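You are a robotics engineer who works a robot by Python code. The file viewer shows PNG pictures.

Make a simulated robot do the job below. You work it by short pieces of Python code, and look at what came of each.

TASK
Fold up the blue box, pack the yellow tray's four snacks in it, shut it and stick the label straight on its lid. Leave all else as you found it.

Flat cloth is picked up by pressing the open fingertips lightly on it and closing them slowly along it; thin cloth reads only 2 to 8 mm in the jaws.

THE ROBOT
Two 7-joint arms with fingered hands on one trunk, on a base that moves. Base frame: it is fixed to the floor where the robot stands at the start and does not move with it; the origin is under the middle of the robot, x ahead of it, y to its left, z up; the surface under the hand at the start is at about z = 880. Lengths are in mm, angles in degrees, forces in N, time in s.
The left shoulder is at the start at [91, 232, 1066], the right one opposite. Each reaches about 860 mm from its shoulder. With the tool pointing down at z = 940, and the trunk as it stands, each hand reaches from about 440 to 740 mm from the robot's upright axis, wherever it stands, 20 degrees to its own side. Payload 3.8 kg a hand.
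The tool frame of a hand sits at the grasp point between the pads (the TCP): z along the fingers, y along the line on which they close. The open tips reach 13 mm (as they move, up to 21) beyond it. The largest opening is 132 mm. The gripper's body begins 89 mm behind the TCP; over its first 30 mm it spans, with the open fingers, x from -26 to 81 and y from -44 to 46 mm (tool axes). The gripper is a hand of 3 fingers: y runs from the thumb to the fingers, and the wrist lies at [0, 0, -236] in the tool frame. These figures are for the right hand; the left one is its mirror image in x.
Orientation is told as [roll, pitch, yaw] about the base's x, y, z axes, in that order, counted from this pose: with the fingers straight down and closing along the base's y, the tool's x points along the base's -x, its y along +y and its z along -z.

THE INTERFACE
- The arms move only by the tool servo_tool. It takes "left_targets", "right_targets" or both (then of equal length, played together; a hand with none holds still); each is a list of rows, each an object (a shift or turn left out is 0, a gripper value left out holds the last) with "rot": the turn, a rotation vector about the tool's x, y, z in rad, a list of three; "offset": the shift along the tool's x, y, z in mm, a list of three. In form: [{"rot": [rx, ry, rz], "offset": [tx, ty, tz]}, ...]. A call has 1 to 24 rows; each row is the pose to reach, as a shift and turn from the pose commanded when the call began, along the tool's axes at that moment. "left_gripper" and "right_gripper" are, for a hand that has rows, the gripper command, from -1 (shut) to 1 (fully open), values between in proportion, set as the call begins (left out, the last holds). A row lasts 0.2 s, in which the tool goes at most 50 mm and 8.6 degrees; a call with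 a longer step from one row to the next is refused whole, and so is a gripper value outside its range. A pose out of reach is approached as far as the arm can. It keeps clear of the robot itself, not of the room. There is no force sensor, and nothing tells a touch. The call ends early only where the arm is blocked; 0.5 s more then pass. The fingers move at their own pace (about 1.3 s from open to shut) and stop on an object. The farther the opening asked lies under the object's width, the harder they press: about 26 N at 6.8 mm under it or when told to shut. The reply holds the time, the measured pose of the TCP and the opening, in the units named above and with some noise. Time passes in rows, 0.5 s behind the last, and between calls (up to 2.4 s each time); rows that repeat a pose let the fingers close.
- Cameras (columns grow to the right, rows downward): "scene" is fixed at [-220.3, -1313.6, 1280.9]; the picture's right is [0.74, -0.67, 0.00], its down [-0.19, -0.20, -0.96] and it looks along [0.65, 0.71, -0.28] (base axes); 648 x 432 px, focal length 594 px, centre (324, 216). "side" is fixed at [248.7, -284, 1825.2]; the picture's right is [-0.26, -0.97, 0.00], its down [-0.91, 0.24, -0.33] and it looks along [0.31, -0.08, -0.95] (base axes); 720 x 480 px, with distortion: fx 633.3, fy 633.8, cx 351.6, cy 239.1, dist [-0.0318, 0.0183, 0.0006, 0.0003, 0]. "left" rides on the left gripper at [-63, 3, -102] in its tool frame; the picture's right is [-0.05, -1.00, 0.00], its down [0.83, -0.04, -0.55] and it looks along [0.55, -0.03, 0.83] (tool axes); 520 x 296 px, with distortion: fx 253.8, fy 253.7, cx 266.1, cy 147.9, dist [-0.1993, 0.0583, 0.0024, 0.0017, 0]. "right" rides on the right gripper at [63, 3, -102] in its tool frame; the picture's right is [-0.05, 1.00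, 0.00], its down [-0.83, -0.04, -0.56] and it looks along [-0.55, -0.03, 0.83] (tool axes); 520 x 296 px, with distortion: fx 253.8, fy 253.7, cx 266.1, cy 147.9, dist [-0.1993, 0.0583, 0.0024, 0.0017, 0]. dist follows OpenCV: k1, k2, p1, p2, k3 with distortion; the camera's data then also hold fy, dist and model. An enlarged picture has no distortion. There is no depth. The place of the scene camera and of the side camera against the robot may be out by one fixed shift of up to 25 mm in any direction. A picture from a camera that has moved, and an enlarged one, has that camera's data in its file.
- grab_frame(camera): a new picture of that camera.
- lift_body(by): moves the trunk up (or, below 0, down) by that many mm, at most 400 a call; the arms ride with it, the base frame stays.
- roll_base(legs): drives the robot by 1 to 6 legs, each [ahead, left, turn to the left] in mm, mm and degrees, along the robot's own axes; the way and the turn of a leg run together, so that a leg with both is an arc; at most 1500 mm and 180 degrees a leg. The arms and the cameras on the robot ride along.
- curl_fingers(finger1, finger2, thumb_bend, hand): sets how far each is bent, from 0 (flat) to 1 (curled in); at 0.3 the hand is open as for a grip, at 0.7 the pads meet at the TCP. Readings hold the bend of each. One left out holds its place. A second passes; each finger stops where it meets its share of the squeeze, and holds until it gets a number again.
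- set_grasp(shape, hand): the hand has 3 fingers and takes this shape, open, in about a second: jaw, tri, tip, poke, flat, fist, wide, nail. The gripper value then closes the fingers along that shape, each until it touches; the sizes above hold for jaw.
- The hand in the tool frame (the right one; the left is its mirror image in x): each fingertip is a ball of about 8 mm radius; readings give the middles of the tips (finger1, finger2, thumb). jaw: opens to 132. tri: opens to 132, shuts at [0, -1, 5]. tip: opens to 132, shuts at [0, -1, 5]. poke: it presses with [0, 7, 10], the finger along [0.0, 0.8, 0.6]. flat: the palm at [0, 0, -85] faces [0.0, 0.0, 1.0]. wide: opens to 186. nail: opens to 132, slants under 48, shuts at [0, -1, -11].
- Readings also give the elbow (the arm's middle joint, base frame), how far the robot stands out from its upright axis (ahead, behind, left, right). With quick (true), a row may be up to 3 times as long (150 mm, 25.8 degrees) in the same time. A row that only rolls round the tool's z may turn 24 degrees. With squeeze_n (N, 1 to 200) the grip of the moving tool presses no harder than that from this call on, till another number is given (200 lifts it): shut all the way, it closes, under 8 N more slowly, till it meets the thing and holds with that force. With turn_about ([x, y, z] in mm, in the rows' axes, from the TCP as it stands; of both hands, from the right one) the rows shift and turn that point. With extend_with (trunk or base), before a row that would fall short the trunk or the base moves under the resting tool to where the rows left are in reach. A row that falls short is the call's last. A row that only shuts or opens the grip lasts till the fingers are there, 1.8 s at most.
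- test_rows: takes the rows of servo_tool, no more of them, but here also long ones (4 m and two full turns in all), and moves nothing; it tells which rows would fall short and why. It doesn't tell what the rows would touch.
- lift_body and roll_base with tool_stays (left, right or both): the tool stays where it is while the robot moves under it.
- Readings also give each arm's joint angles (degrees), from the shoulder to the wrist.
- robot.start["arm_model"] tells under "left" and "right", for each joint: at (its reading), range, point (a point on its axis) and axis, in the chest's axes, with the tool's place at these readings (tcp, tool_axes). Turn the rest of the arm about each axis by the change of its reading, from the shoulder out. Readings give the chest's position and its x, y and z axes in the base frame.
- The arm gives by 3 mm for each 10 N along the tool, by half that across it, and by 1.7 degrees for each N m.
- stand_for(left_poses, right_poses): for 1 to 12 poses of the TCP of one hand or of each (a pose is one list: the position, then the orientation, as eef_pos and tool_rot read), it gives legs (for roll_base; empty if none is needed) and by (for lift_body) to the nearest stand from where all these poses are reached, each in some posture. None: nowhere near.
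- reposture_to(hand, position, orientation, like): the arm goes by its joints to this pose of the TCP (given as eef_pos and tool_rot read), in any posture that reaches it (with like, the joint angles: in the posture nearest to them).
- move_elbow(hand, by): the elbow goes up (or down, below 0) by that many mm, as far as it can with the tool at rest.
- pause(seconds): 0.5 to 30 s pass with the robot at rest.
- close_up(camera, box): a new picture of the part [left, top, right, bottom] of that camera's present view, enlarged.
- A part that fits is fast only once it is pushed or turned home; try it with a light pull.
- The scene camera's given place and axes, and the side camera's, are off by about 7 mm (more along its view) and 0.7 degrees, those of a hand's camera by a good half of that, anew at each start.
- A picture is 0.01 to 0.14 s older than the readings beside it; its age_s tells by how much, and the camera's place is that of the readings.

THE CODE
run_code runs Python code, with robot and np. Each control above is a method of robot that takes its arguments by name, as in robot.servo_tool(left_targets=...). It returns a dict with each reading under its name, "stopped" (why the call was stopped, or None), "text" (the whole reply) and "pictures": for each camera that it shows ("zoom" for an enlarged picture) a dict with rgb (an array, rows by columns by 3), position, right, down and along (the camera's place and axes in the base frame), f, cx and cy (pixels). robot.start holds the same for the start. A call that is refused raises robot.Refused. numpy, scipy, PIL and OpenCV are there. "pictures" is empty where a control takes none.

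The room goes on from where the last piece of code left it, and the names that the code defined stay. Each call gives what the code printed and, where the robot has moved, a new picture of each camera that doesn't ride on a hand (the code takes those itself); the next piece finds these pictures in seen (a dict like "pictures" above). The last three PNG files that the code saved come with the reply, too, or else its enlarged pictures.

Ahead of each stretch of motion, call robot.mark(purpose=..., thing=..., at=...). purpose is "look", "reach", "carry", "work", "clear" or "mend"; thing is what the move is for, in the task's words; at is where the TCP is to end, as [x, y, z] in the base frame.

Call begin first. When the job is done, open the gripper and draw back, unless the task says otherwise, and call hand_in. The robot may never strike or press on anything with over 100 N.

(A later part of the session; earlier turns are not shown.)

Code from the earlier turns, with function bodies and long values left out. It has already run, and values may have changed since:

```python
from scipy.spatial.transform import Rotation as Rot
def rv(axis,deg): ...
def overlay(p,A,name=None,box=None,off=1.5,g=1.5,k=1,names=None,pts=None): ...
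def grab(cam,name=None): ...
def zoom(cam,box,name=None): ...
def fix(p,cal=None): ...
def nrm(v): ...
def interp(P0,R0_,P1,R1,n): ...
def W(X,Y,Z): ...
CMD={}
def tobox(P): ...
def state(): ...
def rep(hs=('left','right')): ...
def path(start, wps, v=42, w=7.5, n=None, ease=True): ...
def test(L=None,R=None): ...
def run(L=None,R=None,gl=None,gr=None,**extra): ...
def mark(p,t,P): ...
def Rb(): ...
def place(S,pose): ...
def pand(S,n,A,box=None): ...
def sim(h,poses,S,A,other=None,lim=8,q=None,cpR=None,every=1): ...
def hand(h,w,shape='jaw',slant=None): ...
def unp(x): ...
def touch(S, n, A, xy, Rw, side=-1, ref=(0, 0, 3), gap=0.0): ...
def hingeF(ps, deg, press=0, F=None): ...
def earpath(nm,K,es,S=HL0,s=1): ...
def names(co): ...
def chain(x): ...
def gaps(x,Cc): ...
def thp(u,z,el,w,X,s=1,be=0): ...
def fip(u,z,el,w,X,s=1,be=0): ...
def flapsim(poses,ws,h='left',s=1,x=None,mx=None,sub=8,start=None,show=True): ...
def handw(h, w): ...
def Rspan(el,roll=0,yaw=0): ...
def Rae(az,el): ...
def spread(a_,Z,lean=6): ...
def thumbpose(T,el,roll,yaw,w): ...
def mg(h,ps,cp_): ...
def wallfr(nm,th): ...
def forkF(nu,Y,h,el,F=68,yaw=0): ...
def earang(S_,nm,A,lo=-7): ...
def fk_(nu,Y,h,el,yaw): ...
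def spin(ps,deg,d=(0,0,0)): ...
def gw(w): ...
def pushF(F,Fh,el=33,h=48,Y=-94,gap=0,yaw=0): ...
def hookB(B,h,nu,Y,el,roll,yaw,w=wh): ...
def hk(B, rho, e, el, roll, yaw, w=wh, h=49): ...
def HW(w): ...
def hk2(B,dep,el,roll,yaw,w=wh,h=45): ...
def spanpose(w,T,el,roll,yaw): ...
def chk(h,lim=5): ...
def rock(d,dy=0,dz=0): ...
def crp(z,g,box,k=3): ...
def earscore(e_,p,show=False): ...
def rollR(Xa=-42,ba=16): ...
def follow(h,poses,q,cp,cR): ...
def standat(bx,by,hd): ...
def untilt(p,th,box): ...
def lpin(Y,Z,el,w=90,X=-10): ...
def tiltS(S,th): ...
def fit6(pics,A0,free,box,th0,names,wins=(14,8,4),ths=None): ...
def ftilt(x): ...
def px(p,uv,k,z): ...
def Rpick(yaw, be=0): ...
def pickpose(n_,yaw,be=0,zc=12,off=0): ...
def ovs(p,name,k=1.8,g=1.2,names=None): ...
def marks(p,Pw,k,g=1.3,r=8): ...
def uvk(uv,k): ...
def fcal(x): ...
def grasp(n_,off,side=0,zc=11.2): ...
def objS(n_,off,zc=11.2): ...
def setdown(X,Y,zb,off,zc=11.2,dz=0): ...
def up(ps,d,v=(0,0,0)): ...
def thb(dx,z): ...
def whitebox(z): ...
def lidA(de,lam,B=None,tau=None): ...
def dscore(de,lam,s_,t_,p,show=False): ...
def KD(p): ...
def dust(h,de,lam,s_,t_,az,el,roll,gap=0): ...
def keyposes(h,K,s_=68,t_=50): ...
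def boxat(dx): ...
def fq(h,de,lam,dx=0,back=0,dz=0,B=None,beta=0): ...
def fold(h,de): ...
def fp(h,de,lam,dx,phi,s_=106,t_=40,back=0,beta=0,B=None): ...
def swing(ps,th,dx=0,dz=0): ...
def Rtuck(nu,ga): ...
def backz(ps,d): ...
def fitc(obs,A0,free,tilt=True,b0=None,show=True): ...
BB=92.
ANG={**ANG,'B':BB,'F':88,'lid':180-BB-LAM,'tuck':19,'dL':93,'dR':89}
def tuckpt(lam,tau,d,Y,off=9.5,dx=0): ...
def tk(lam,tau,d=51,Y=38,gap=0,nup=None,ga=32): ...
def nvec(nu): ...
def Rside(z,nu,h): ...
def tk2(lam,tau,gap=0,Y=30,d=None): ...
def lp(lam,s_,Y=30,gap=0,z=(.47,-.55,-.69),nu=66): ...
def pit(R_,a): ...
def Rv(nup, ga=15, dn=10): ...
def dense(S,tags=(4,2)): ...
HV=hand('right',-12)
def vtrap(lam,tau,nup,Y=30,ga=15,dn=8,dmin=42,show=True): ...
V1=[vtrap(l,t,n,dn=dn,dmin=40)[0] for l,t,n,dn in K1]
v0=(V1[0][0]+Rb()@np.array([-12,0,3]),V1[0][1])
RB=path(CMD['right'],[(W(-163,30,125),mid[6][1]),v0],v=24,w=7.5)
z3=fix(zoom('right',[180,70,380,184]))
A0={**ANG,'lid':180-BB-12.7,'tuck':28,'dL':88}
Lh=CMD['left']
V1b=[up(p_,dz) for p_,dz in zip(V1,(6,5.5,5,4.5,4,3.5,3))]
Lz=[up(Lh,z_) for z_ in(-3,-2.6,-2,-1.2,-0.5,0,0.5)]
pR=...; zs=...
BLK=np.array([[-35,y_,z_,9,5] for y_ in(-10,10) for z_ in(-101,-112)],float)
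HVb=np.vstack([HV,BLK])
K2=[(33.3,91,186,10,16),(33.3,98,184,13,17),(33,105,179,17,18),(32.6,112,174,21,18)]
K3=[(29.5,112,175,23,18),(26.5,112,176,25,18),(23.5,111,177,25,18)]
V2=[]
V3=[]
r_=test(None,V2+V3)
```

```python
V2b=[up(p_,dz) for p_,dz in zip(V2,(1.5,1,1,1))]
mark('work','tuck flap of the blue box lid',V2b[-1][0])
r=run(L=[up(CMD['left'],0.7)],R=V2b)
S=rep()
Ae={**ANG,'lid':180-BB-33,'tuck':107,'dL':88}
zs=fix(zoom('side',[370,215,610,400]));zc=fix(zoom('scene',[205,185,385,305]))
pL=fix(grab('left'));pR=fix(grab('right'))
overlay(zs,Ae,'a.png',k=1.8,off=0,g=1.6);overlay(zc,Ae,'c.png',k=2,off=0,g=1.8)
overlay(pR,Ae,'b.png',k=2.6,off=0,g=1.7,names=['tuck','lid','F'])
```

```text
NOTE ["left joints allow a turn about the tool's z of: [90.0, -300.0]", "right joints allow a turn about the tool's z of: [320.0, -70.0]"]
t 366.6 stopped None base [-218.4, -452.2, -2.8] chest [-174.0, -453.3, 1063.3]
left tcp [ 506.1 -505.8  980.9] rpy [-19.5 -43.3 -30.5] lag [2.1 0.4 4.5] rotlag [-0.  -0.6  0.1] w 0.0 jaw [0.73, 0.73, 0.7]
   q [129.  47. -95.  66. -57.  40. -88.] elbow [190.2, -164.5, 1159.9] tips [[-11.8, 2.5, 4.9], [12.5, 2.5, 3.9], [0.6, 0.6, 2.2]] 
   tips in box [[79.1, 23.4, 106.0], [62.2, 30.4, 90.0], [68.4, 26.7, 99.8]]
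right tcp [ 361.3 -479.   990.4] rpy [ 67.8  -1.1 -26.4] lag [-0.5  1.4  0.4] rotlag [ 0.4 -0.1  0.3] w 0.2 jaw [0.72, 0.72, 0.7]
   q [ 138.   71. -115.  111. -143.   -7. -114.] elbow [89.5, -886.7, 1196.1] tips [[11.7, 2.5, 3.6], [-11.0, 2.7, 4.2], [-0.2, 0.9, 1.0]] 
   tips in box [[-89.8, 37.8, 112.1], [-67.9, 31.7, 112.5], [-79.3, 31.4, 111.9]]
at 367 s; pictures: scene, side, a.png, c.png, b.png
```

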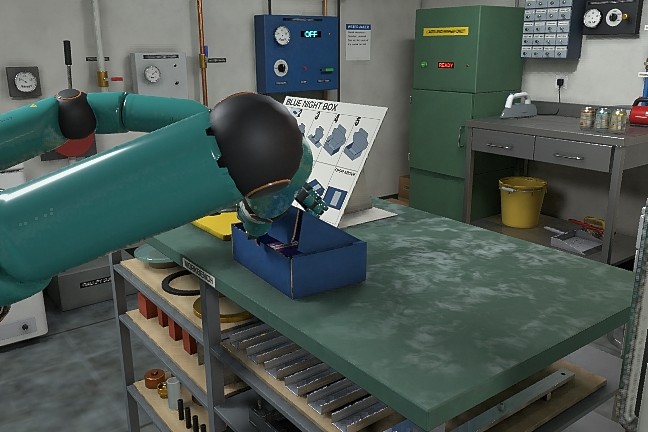

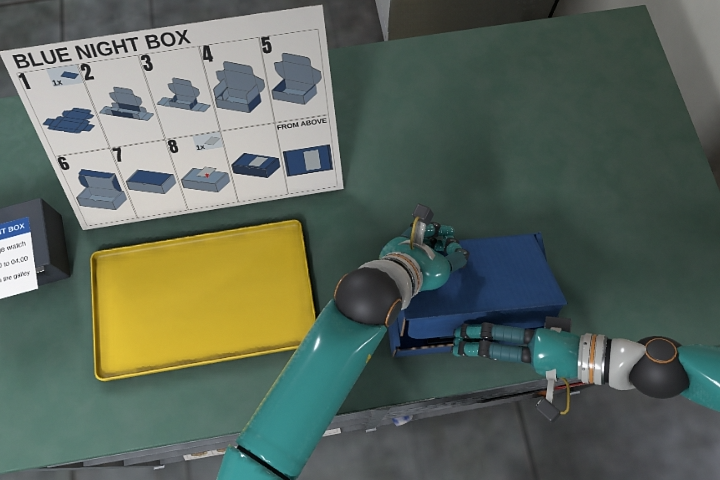

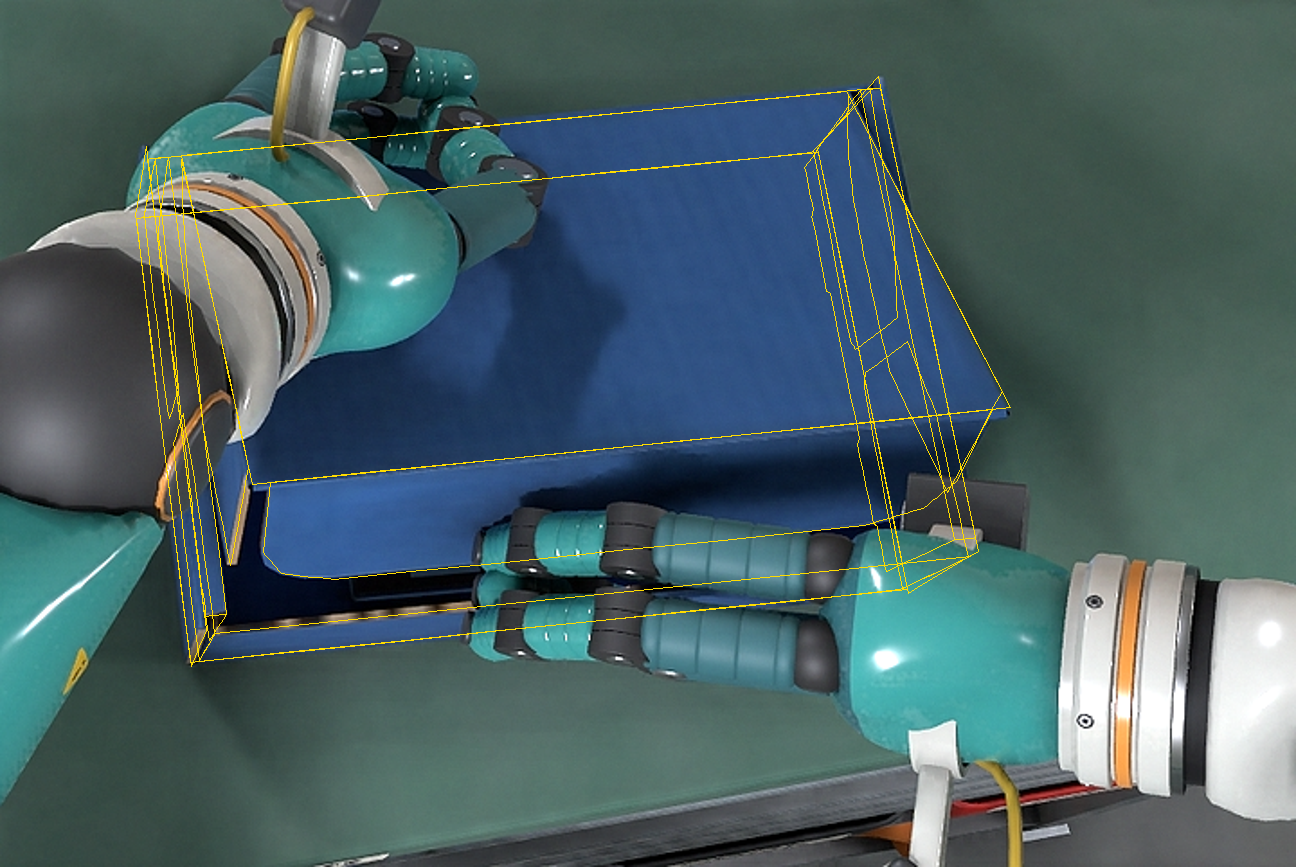

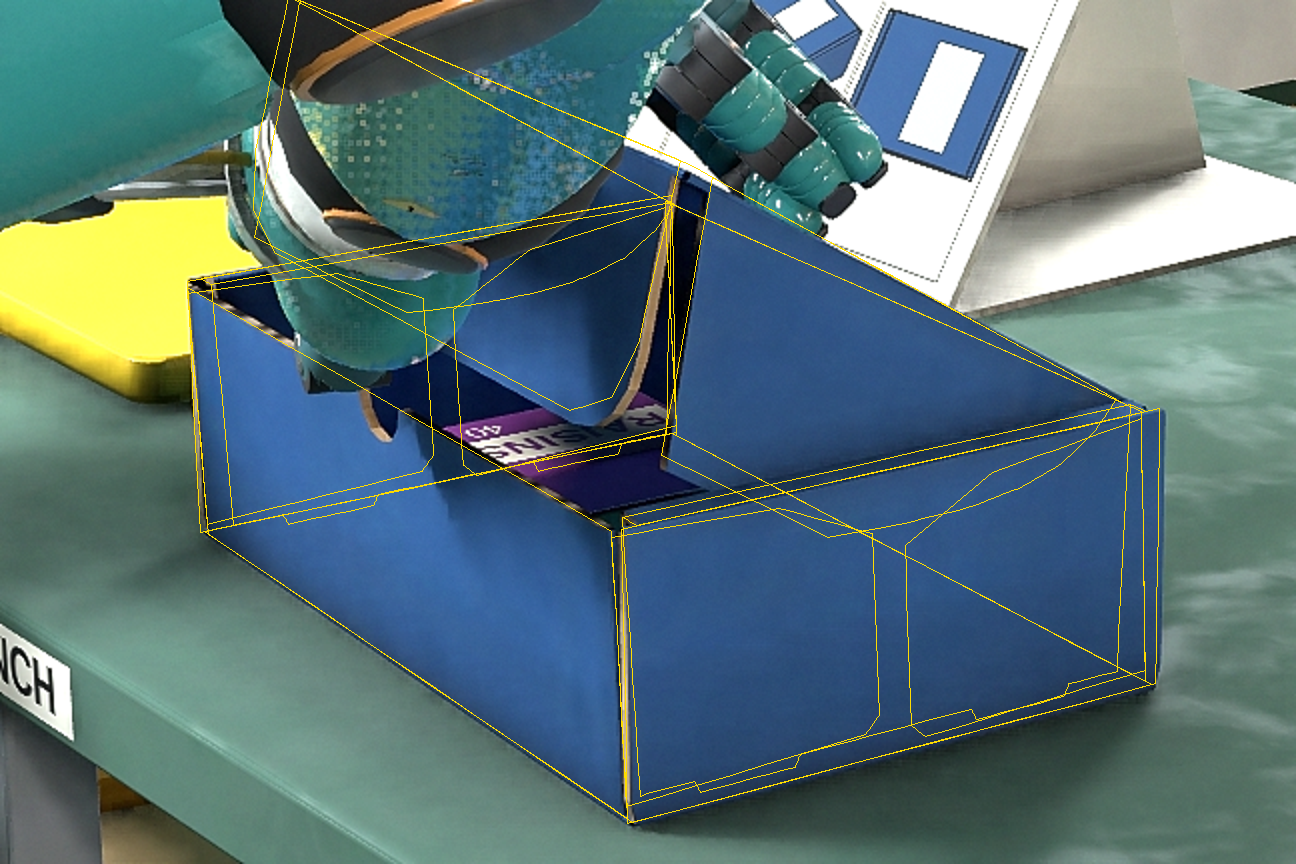

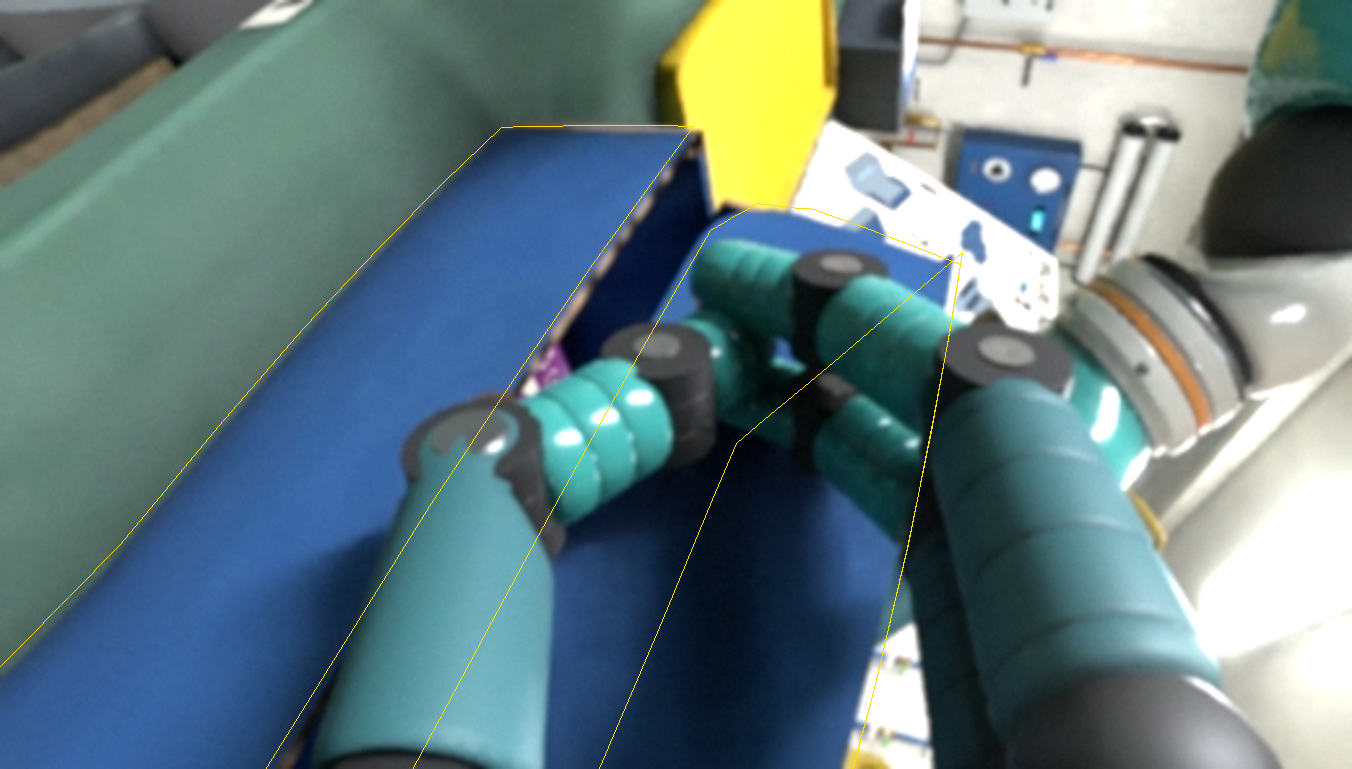

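```python
V3b=[up(p_,dz,Rb()@np.array([-dx_,0,0])) for p_,dz,dx_ in zip(V3,(1,1,1),(0.3,0.8,1.3))]
mark('work','tuck flap of the blue box lid',V3b[-1][0])
Lh=CMD['left']
r=run(L=[up(Lh,-.6),up(Lh,-1.2),up(Lh,-1.8)],R=V3b)
S=rep()
Ae={**ANG,'lid':180-BB-22.5,'tuck':106,'dL':88}
zs=fix(zoom('side',[370,215,610,400]));zc=fix(zoom('scene',[205,185,385,305]))
pL=fix(grab('left'));pR=fix(grab('right'))
overlay(zs,Ae,'a.png',k=1.8,off=0,g=1.6);overlay(zc,Ae,'c.png',k=2,off=0,g=1.8)
overlay(pR,Ae,'b.png',k=2.6,off=0,g=1.7,names=['tuck','lid','F'])
```

```text
NOTE ["left joints allow a turn about the tool's z of: [90.0, -300.0]", "right joints allow a turn about the tool's z of: [330.0, -70.0]"]
t 368.4 stopped None base [-218.4, -452.2, -2.8] chest [-174.3, -453.3, 1063.3]
left tcp [ 504.9 -506.1  979.6] rpy [-19.6 -43.2 -30.5] lag [0.9 0.1 5. ] rotlag [-0.  -0.4  0.1] w 0.0 jaw [0.72, 0.73, 0.7]
   q [129.  47. -95.  66. -57.  40. -88.] elbow [191.3, -161.2, 1157.9] tips [[-11.8, 2.5, 4.9], [12.3, 0.7, 4.2], [0.2, -1.2, 2.2]] 
   tips in box [[78.0, 22.9, 104.7], [60.3, 28.2, 89.1], [66.5, 24.6, 99.2]]
right tcp [ 354.8 -478.   969.6] rpy [ 64.3  -4.8 -25. ] lag [-0.7  1.8  0.7] rotlag [ 0.1 -0.2  0. ] w 0.2 jaw [0.73, 0.73, 0.71]
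   q [ 139.   69. -118.  112. -146.   -5. -115.] elbow [93.7, -878.8, 1200.7] tips [[11.7, 2.5, 3.6], [-12.4, 1.7, 2.9], [-0.2, 0.9, 1.0]] 
   tips in box [[-96.5, 37.5, 90.3], [-73.7, 30.1, 91.9], [-85.9, 31.4, 91.0]]
at 369 s; pictures: scene, side, a.png, c.png, b.png
```

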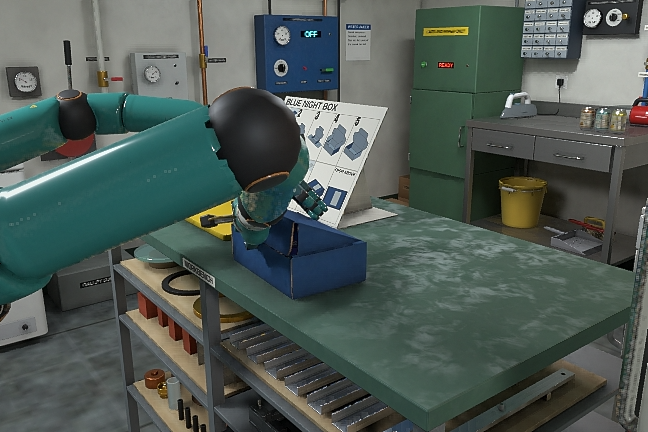

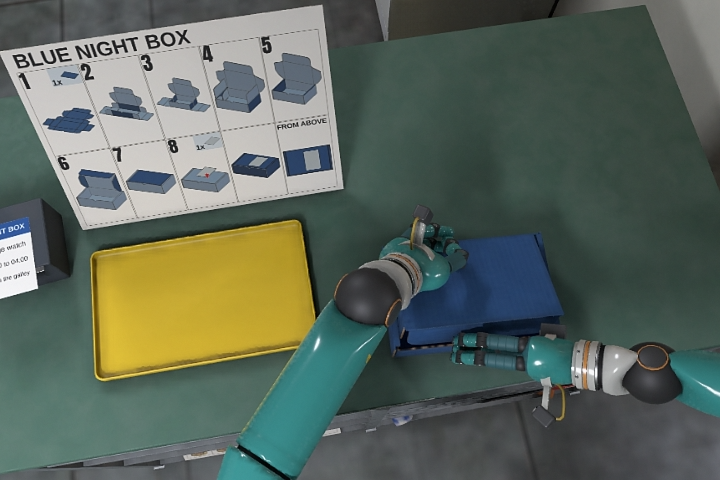

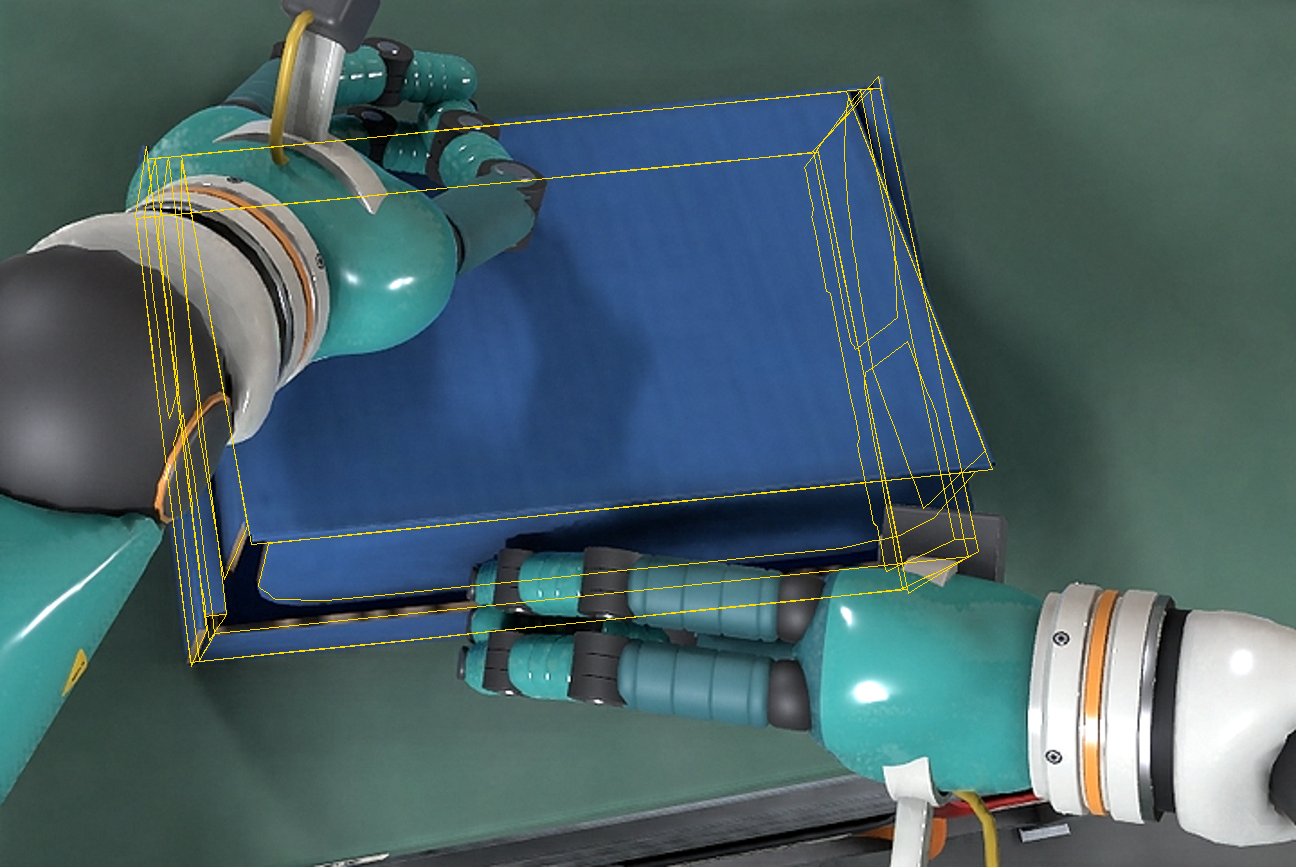

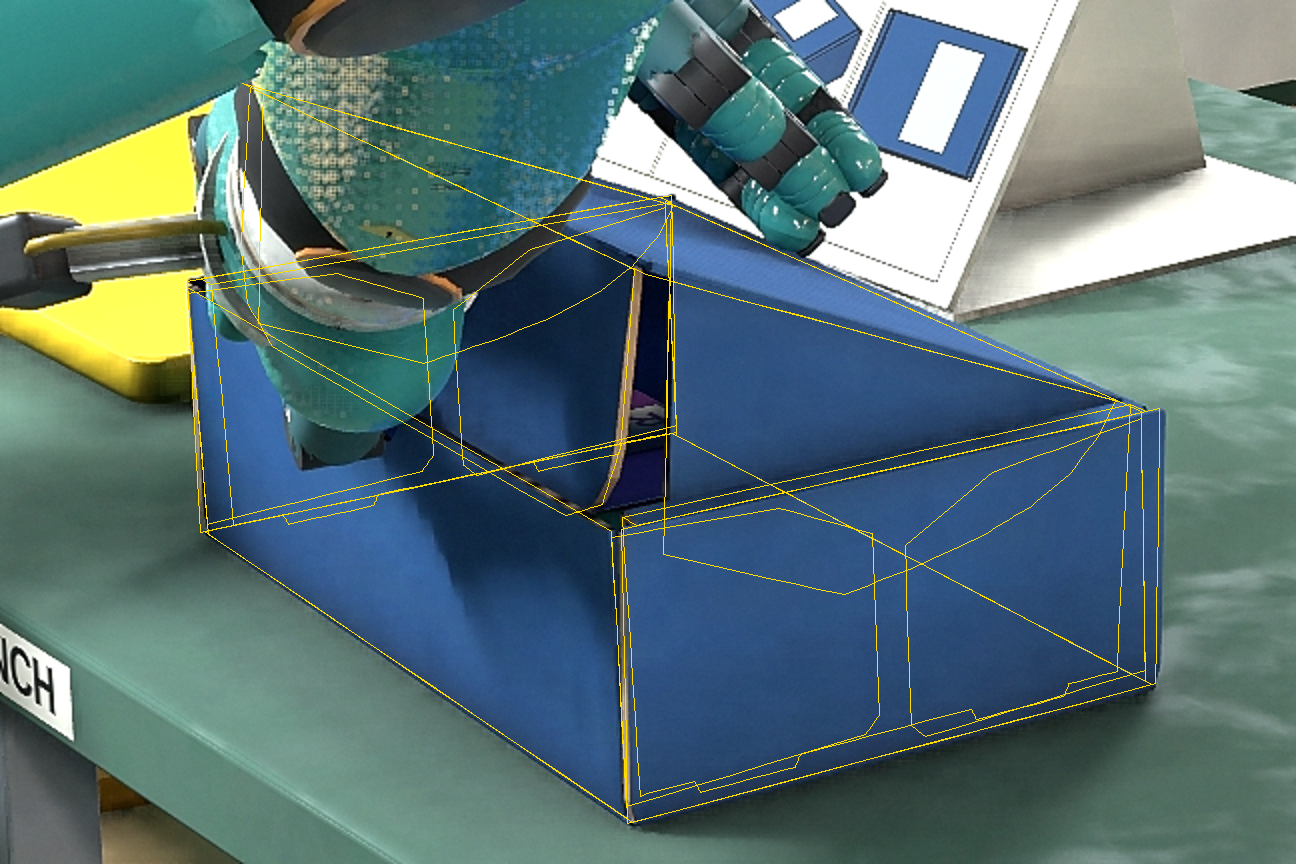

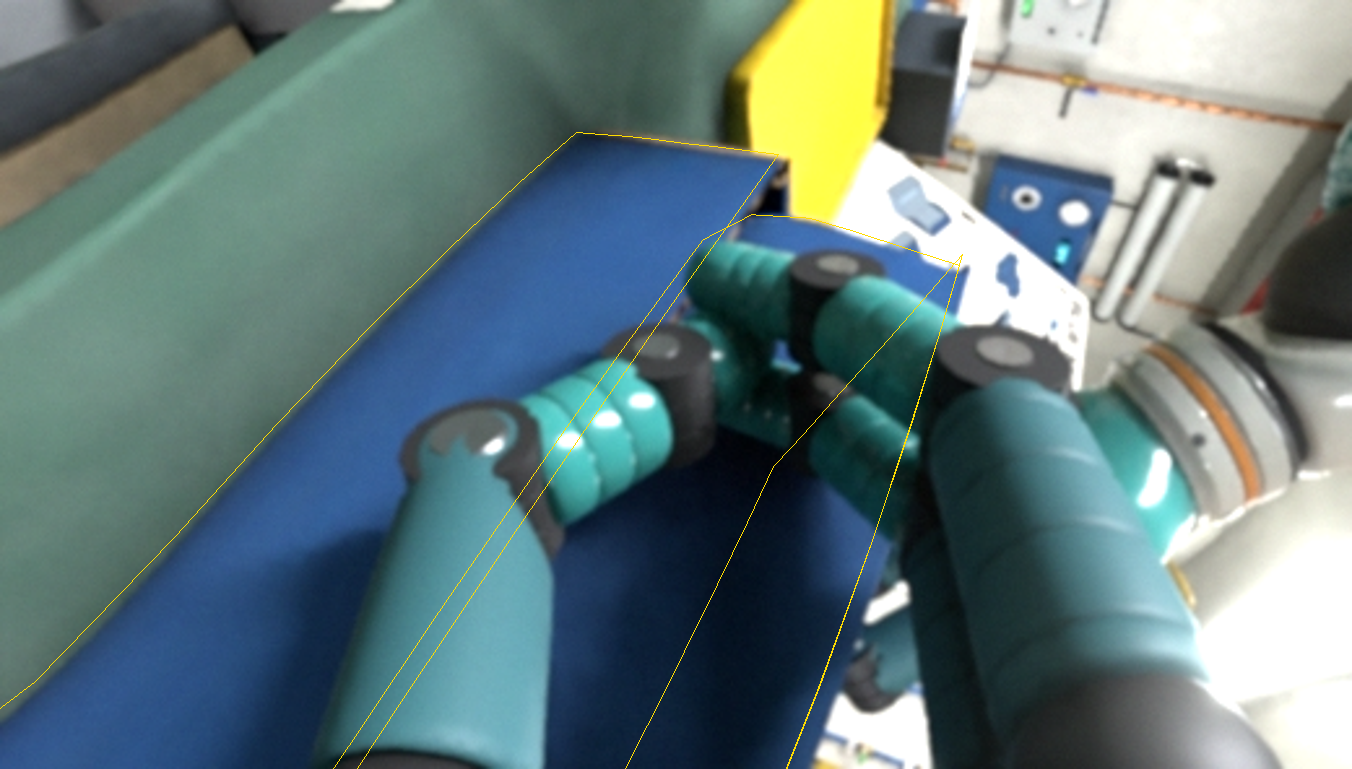

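```python
def minrot(R_,z):
    a=R_[:,2];z=nrm(np.array(z,float));v=np.cross(a,z);return rv(nrm(v),np.degrees(np.arccos(np.clip(a@z,-1,1))))@R_
Rp=minrot(CMD['right'][1],Rb()@np.array([.22,.45,-.86]))
print((Rb().T@Rp).round(2),np.degrees(Rot.from_matrix(CMD['right'][1].T@Rp).magnitude()))
def Al(lam): return {**ANG,'lid':180-BB-lam,'tuck':90+0.55*lam,'dL':88}
def lidpress(lam,gap=0,s_=116,Y=5): return touch(HV,'lid',Al(lam),(145+s_,Y),Rp,gap=gap)
SLn=place(hand('left',-10),state()['left'])
t0=lidpress(22.7,gap=10);mid=interp(*CMD['right'],*t0,10)
P_=CMD['right'][0]
RA=[(P_+Rb()@np.array([-7,0,0]),CMD['right'][1])]
RA+=path(RA[0],[(W(-106,26,106),mid[1][1]),(W(-96,16,146),mid[5][1]),(W(-66,8,152),mid[8][1]),t0],v=28,w=7.5,ease=False)
RD=[lidpress(l) for l in(21,16,11,6.5,3,0.5)]
q=sim('right',RA,HVb,Al(22.7),SLn,lim=7)
q=sim('right',RD,HVb,[Al(l) for l in(21,16,11,6.5,3,0.5)],SLn,lim=5,q=q)
r_=test(None,RA+RD)
```

```text
[[-0.9  0.2  0.2]
 [ 0.3  0.8  0.5]
 [-0.1  0.5 -0.9]] 34.48009750064841
r 0 [-92.  29.  90.] [ 140   70 -119  113 -134   -4 -127]  tuck:f2 2.3, tuck:fing 3.7
r 1 [-106.   26.  106.] [ 159   63 -136  114 -132   -7 -118]  
r 2 [-101.   21.  127.] [ 169   55 -146  110 -148  -15  -93] ERR 7 
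r 3 [-95.  16. 146.] [ 169   50 -146  105 -163  -22  -70] ERR 40 
r 4 [-75.  10. 150.] [ 169   44 -146   96 -163  -32  -63] ERR 63 
r 5 [-52.   6. 149.] [ 169   39 -146   88 -163  -39  -61] ERR 83 lid:f1 6.5
r 6 [-27.   4. 143.] [ 169   37 -146   81 -163  -44  -61] ERR 106 other:f2 25.3, other:fing 21.7
r 0 [-32.   4. 130.] [ 169   37 -146   84 -163  -41  -62] ERR 104 lid:f1 0.0, lid:thumb 3.5, other:fing 24.6
r 1 [-37.   4. 121.] [ 169   37 -146   86 -163  -39  -63] ERR 104 lid:f1 0.0, lid:thumb 3.2, other:fing 29.4
r 2 [-40.   4. 111.] [ 169   37 -146   88 -163  -37  -63] ERR 103 lid:f1 0.0, lid:thumb 2.9
r 3 [-43.   4. 101.] [ 169   37 -146   89 -163  -35  -64] ERR 104 lid:f1 0.0, lid:thumb 2.5
r 4 [-44.   4.  94.] [ 169   37 -146   90 -163  -34  -65] ERR 104 lid:th -0.0, lid:thumb 2.5
r 5 [-45.   4.  89.] [ 169   37 -146   91 -163  -33  -65] ERR 105 lid:th -0.0, lid:thumb 2.6
13 rows: right hand would fall short: row 4, 5, 6, 7, 8, 9, 10, 11, 12, 13 (row 4: joint 1, 3 at its end (1 is at the shoulder); short by 22.0 mm and 7.0 degrees; another posture of the arm reaches the last pose; with extend_with the robot looks for a place from which the rows are in reach)
right fingertips at the last pose, as now bent (base frame): [[383.0, -503.0, 965.0], [405.0, -513.0, 967.0], [393.0, -509.0, 968.0]]
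at 371 s; pictures: scene, side
```

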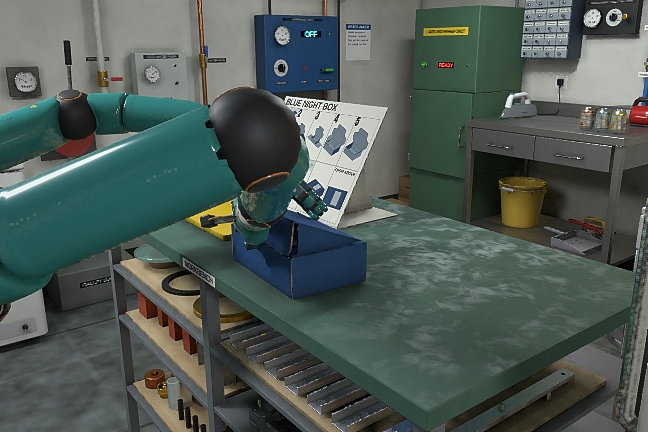

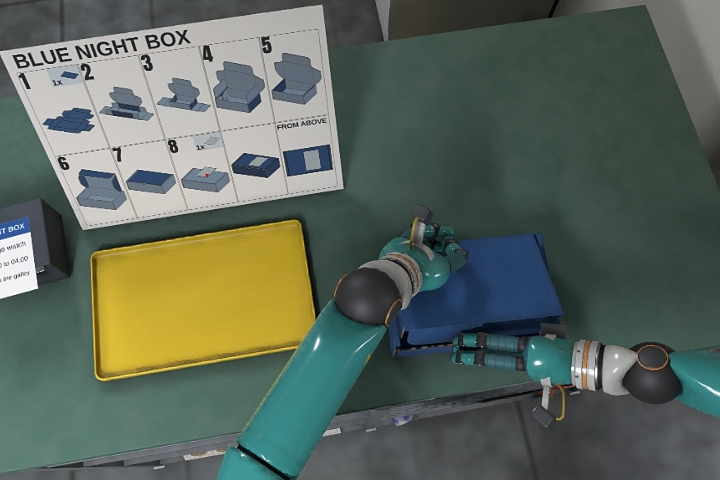

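```python
R1=minrot(CMD['right'][1],Rb()@np.array([.53,.74,-.42]))
Rp=Rside((.50,.44,-.75),138,'right')
print((Rb().T@Rp).round(2),np.degrees(Rot.from_matrix(CMD['right'][1].T@Rp).magnitude()))
t0=lidpress(22.7,gap=10,s_=120,Y=-8);mid=interp(P_,R1,*t0,10)
RA=[(P_+Rb()@np.array([-7,0,0]),CMD['right'][1])]
RA+=path(RA[0],[(W(-108,24,104),R1),(W(-104,8,150),mid[4][1]),(W(-66,-4,158),mid[8][1]),t0],v=28,w=7.5,ease=False)
LS=(21,16,11,6.5,3,0.5)
RD=[lidpress(l,s_=120,Y=-8) for l in LS]
q=sim('right',RA,HVb,Al(22.7),SLn,lim=7)
q=sim('right',RD,HVb,[Al(l) for l in LS],SLn,lim=5,q=q)
r_=test(None,RA+RD)
```

```text
[[-0.6  0.6  0.5]
 [ 0.8  0.5  0.4]
 [ 0.   0.7 -0.8]] 42.68033582112568
r 0 [-92.  29.  90.] [ 140   70 -119  113 -134   -4 -127]  tuck:f2 2.3, tuck:fing 3.7
r 1 [-99.  27.  96.] [ 124   74  -96  121 -132   16 -133]  
r 2 [-107.   24.  103.] [ 113   73  -79  127 -139   33 -129]  
r 3 [-107.   19.  119.] [ 117   73  -78  128 -132   40 -128]  
r 4 [-105.   12.  138.] [ 123   73  -78  126 -120   46 -129]  
r 5 [-97.   6. 151.] [ 126   71  -77  122 -110   51 -130]  
r 6 [-77.  -0. 156.] [ 128   69  -77  115 -103   56 -133]  
r 7 [-55.  -6. 155.] [ 127   66  -76  108  -98   60 -136]  
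r 8 [-29.  -9. 148.] [ 126   64  -75  102  -96   61 -139]  
r 0 [-35.  -9. 135.] [ 125   64  -76  104  -98   60 -137]  lid:thumb -0.0, tuck:thumb 1.7
r 1 [-41.  -9. 124.] [ 124   65  -76  106 -100   59 -136]  lid:thumb -0.0, tuck:thumb 1.6
r 2 [-45.  -9. 113.] [ 123   65  -77  108 -102   58 -134]  lid:th 3.4, lid:thumb -0.0, tuck:thumb 1.6
r 3 [-48.  -9. 102.] [ 123   65  -78  109 -103   58 -132]  lid:th 1.9, lid:thumb -0.0, tuck:thumb 1.6
r 4 [-49.  -9.  94.] [ 122   65  -79  109 -104   57 -131]  lid:th 0.5, lid:thumb -0.0, tuck:thumb 1.7
r 5 [-50.  -9.  88.] [ 122   65  -79  110 -105   56 -131]  F:thumb 5.0, lid:th -0.0, lid:thumb 0.4, tuck:thumb 2.2
15 rows: every row is in reach
right fingertips at the last pose, as now bent (base frame): [[382.0, -511.0, 966.0], [394.0, -531.0, 966.0], [387.0, -522.0, 967.0]]
at 373 s; pictures: scene, side
```

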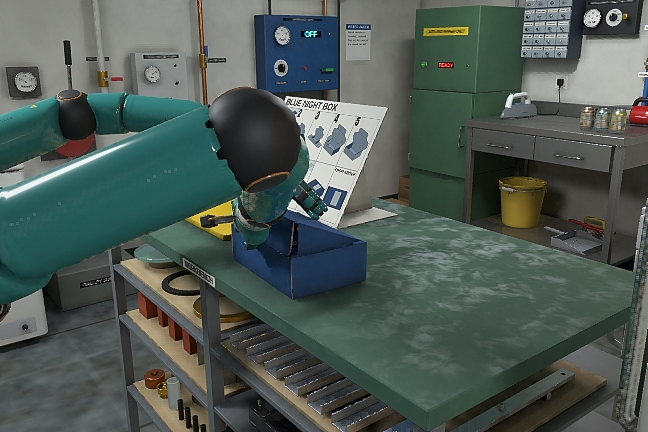

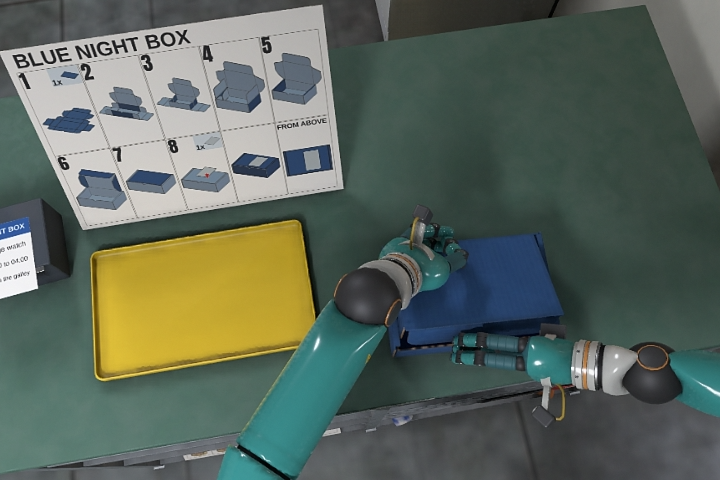

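```python
Rp=Rside((.36,.52,-.77),100,'right')
print((Rb().T@Rp).round(2),np.degrees(Rot.from_matrix(CMD['right'][1].T@Rp).magnitude()))
t0=lidpress(22.7,gap=10,s_=122,Y=-8);mid=interp(P_,R1,*t0,10)
RA=[(P_+Rb()@np.array([-7,0,0]),CMD['right'][1])]
RA+=path(RA[0],[(W(-108,24,106),R1),(W(-102,8,148),mid[4][1]),(W(-66,-4,156),mid[8][1]),t0],v=28,w=8.2,ease=False)
RD=[lidpress(l,s_=122,Y=-8) for l in LS]
q=sim('right',RA,HVb,Al(22.7),SLn,lim=7)
q=sim('right',RD,HVb,[Al(l) for l in LS],SLn,lim=5,q=q)
r_=test(None,RA+RD)
```

```text
[[ 0.2  0.9  0.4]
 [ 0.8 -0.4  0.5]
 [ 0.6  0.2 -0.8]] 94.53753403978317
r 0 [-92.  29.  90.] [ 140   70 -119  113 -134   -4 -127]  tuck:f2 2.3, tuck:fing 3.7
r 1 [-100.   26.   98.] [ 124   74  -95  121 -132   17 -133]  
r 2 [-107.   24.  105.] [ 112   73  -78  128 -140   35 -128]  
r 3 [-107.   21.  113.] [ 112   72  -74  128 -135   40 -124]  
r 4 [-106.   19.  120.] [ 112   72  -72  128 -130   44 -120]  
r 5 [-105.   16.  127.] [ 113   71  -70  127 -125   47 -116]  
r 6 [-104.   13.  134.] [ 115   71  -69  126 -120   50 -112]  
r 7 [-103.   11.  141.] [ 116   70  -68  124 -115   53 -107]  
r 8 [-102.    8.  148.] [ 117   70  -67  122 -111   56 -103]  
r 9 [-94.   5. 150.] [ 118   69  -66  119 -106   58 -100]  
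r 10 [-86.   3. 152.] [ 118   68  -65  115 -102   59  -97]  
r 11 [-79.   0. 153.] [119  67 -65 112 -98  61 -94]  
r 12 [-71.  -2. 155.] [119  66 -64 108 -94  63 -91]  
r 13 [-57.  -5. 153.] [119  65 -64 103 -91  64 -90]  
r 14 [-32. -10. 146.] [118  63 -65  96 -87  65 -91]  
r 0 [-37. -10. 134.] [117  63 -65  98 -88  63 -89]  lid:f2 -0.0, lid:fing 3.9
r 1 [-42. -10. 125.] [116  64 -65 100 -90  62 -88]  lid:f2 0.0, lid:fing 3.9
r 2 [-46. -10. 115.] [115  64 -66 101 -91  61 -87]  lid:f2 -0.0, lid:fing 4.2
r 3 [-49. -10. 106.] [115  64 -66 102 -92  60 -86]  lid:f2 -0.0, lid:fing 4.4
r 4 [-50. -10.  99.] [114  65 -67 103 -92  60 -85]  lid:f2 -0.0, lid:fing 4.6
r 5 [-51. -10.  94.] [114  65 -67 104 -93  59 -85]  lid:f2 -0.0, lid:fing 4.7
21 rows: every row is in reach
right fingertips at the last pose, as now bent (base frame): [[391.0, -514.0, 978.0], [383.0, -531.0, 963.0], [386.0, -523.0, 972.0]]
at 375 s; pictures: scene, side
```

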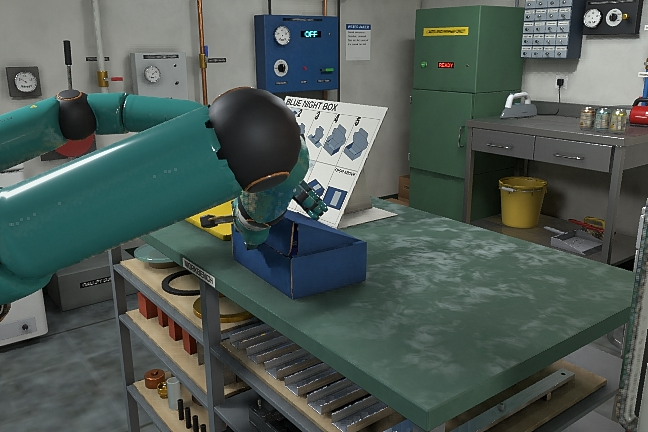

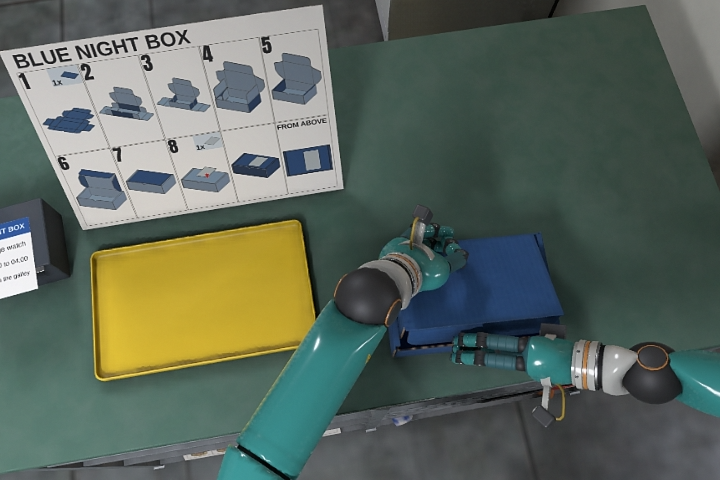

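```python
Rp=minrot(CMD['right'][1],Rb()@np.array([.27,.42,-.87]))@rv([0,0,1],6)
print((Rb().T@Rp).round(2),np.degrees(Rot.from_matrix(CMD['right'][1].T@Rp).magnitude()))
R1=minrot(CMD['right'][1],Rb()@np.array([.48,.76,-.44]))
t0=lidpress(22.7,gap=10,s_=116,Y=-8);mid=interp(P_,R1,*t0,10)
RA=[(P_+Rb()@np.array([-7,0,0]),CMD['right'][1])]
RA+=path(RA[0],[(W(-106,24,102),R1),(W(-100,8,148),mid[4][1]),(W(-66,-4,154),mid[8][1]),t0],v=28,w=8.2,ease=False)
RD=[lidpress(l,s_=116,Y=-8) for l in LS]
q=sim('right',RA,HVb,Al(22.7),SLn,lim=7)
q=sim('right',RD,HVb,[Al(l) for l in LS],SLn,lim=5,q=q)
r_=test(None,RA+RD)
```

```text
[[-0.9  0.3  0.3]
 [ 0.4  0.8  0.4]
 [-0.1  0.5 -0.9]] 36.34384540169515
r 0 [-92.  29.  90.] [ 140   70 -119  113 -134   -4 -127]  tuck:f2 2.3, tuck:fing 3.7
r 1 [-101.   26.   97.] [ 125   74  -96  121 -132   17 -133]  
r 2 [-105.   21.  110.] [ 125   74  -91  125 -128   28 -133]  
r 3 [-102.   14.  132.] [ 135   73  -94  120 -102   33 -151]  
r 4 [-95.   6. 149.] [ 132   71  -84  113  -87   47 -164]  
r 5 [-76.  -1. 152.] [ 126   65  -73  102  -83   63 -171]  
r 6 [-53.  -6. 150.] [ 121   59  -63   93  -85   74 -171] ERR 0 
r 7 [-27.  -9. 142.] [ 118   55  -59   85  -87   79 -171] ERR 0 
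r 0 [-33.  -9. 130.] [ 116   55  -59   88  -88   78 -171] ERR 0 lid:f1 -0.0, lid:thumb 2.6
r 1 [-37.  -9. 120.] [ 115   56  -59   90  -89   77 -171] ERR 0 lid:f1 -0.0, lid:thumb 2.5
r 2 [-41.  -9. 110.] [ 115   57  -61   91  -89   76 -171] ERR 0 lid:f1 -0.0, lid:thumb 2.4
r 3 [-43.  -9. 101.] [ 115   57  -62   93  -89   74 -171] ERR 0 lid:f1 0.0, lid:thumb 2.1
r 4 [-44.  -9.  94.] [ 114   58  -63   93  -89   73 -171] ERR 0 lid:th 0.0, lid:thumb 2.5
r 5 [-45.  -9.  89.] [ 114   58  -64   94  -89   72 -171] ERR 0 lid:th -0.0, lid:thumb 2.7
14 rows: right hand would fall short: row 7, 8, 9, 10, 11, 12, 13, 14 (row 7: joint 7 at its end (1 is at the shoulder); short by 18.0 mm and 4.0 degrees; another posture of the arm reaches the last pose; with extend_with the robot looks for a place from which the rows are in reach)
right fingertips at the last pose, as now bent (base frame): [[382.0, -514.0, 965.0], [402.0, -527.0, 967.0], [391.0, -522.0, 968.0]]
at 377 s; pictures: scene, side
```

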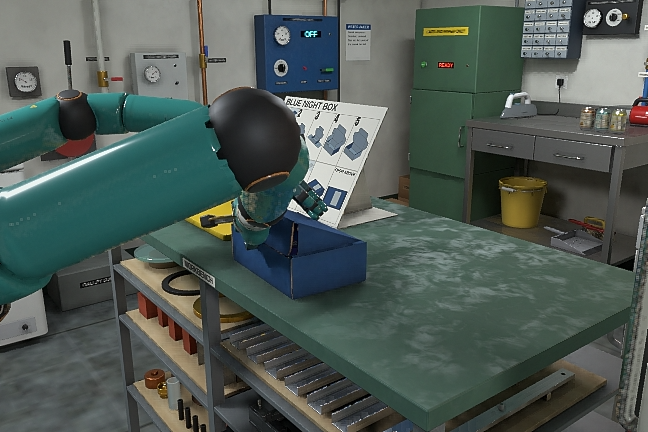

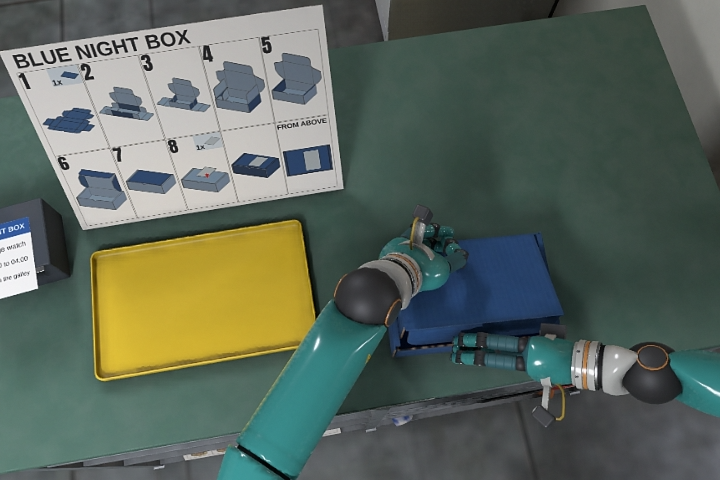

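```python
Rp=Rside((.36,.52,-.77),104,'right')
R1=minrot(CMD['right'][1],Rb()@np.array([.50,.75,-.43]))@rv([0,0,1],5)
t0=lidpress(22.7,gap=8,s_=120,Y=-8);mid=interp(P_,R1,*t0,10)
RA=[(P_+Rb()@np.array([-7,0,0]),CMD['right'][1])]
RA+=path(RA[0],[(W(-106,24,102),R1),(W(-102,8,148),mid[5][1]),(W(-66,-4,154),mid[8][1]),t0],v=28,w=8.3,ease=False)
LS=(20,15,10,6,3,0.8)
RD=[lidpress(l,s_=120,Y=-8) for l in LS]
q=sim('right',RA,HVb,Al(22.7),SLn,lim=7,every=20)
q=sim('right',RD,HVb,[Al(l) for l in LS],SLn,lim=3,q=q)
r_=test(None,RA+RD)
if 'every row' in r_['text']:
    mark('reach','lid of the blue box',RA[-1][0])
    r=run(L=[CMD['left']],R=RA)
    chk('right');chk('left',9)
    zc=fix(zoom('scene',[205,185,385,305]));zs=fix(zoom('side',[370,215,610,400]))
    overlay(zs,Al(22.7),'a.png',k=1.8,off=0,g=1.6);overlay(zc,Al(22.7),'c.png',k=2,off=0,g=1.8)
```

```text
r 0 [-92.  29.  90.] [ 140   70 -119  113 -134   -4 -127]  tuck:f2 2.3, tuck:fing 3.7
r 11 [-57.  -5. 151.] [119  65 -65 103 -90  63 -96]  lid:f2 6.4
r 12 [-31. -10. 143.] [118  63 -65  96 -87  64 -97]  
r 0 [-37. -10. 131.] [117  63 -66  98 -89  63 -96]  lid:f2 -0.0
r 1 [-41. -10. 121.] [116  64 -66 100 -90  62 -95]  lid:f2 -0.0
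r 2 [-45. -10. 112.] [115  64 -66 101 -91  61 -93]  lid:f2 -0.0
r 3 [-47. -10. 104.] [115  64 -67 102 -92  60 -93]  lid:f2 -0.0
r 4 [-48. -10.  99.] [114  65 -67 103 -92  59 -92]  lid:f2 0.0
r 5 [-49. -10.  94.] [114  65 -67 103 -93  59 -92]  lid:f2 0.0
19 rows: every row is in reach
right fingertips at the last pose, as now bent (base frame): [[392.0, -513.0, 978.0], [386.0, -532.0, 964.0], [388.0, -524.0, 973.0]]
NOTE ["left joints allow a turn about the tool's z of: [90.0, -300.0]", "right joints allow a turn about the tool's z of: [310.0, -70.0]"]
right lag [-0.6 -0.3  0.7] w 0.2 [0.73, 0.73, 0.71] [[-27.5, 0.5, 148.9], [-30.4, -18.8, 134.4], [-30.5, -9.9, 142.9]]
left lag [0.9 1.4 3.8] w 0.0 [0.73, 0.73, 0.7] [[76.5, 24.0, 105.0], [59.9, 30.7, 88.1], [67.2, 27.3, 98.6]]
at 383 s; pictures: scene, side, a.png, c.png
```

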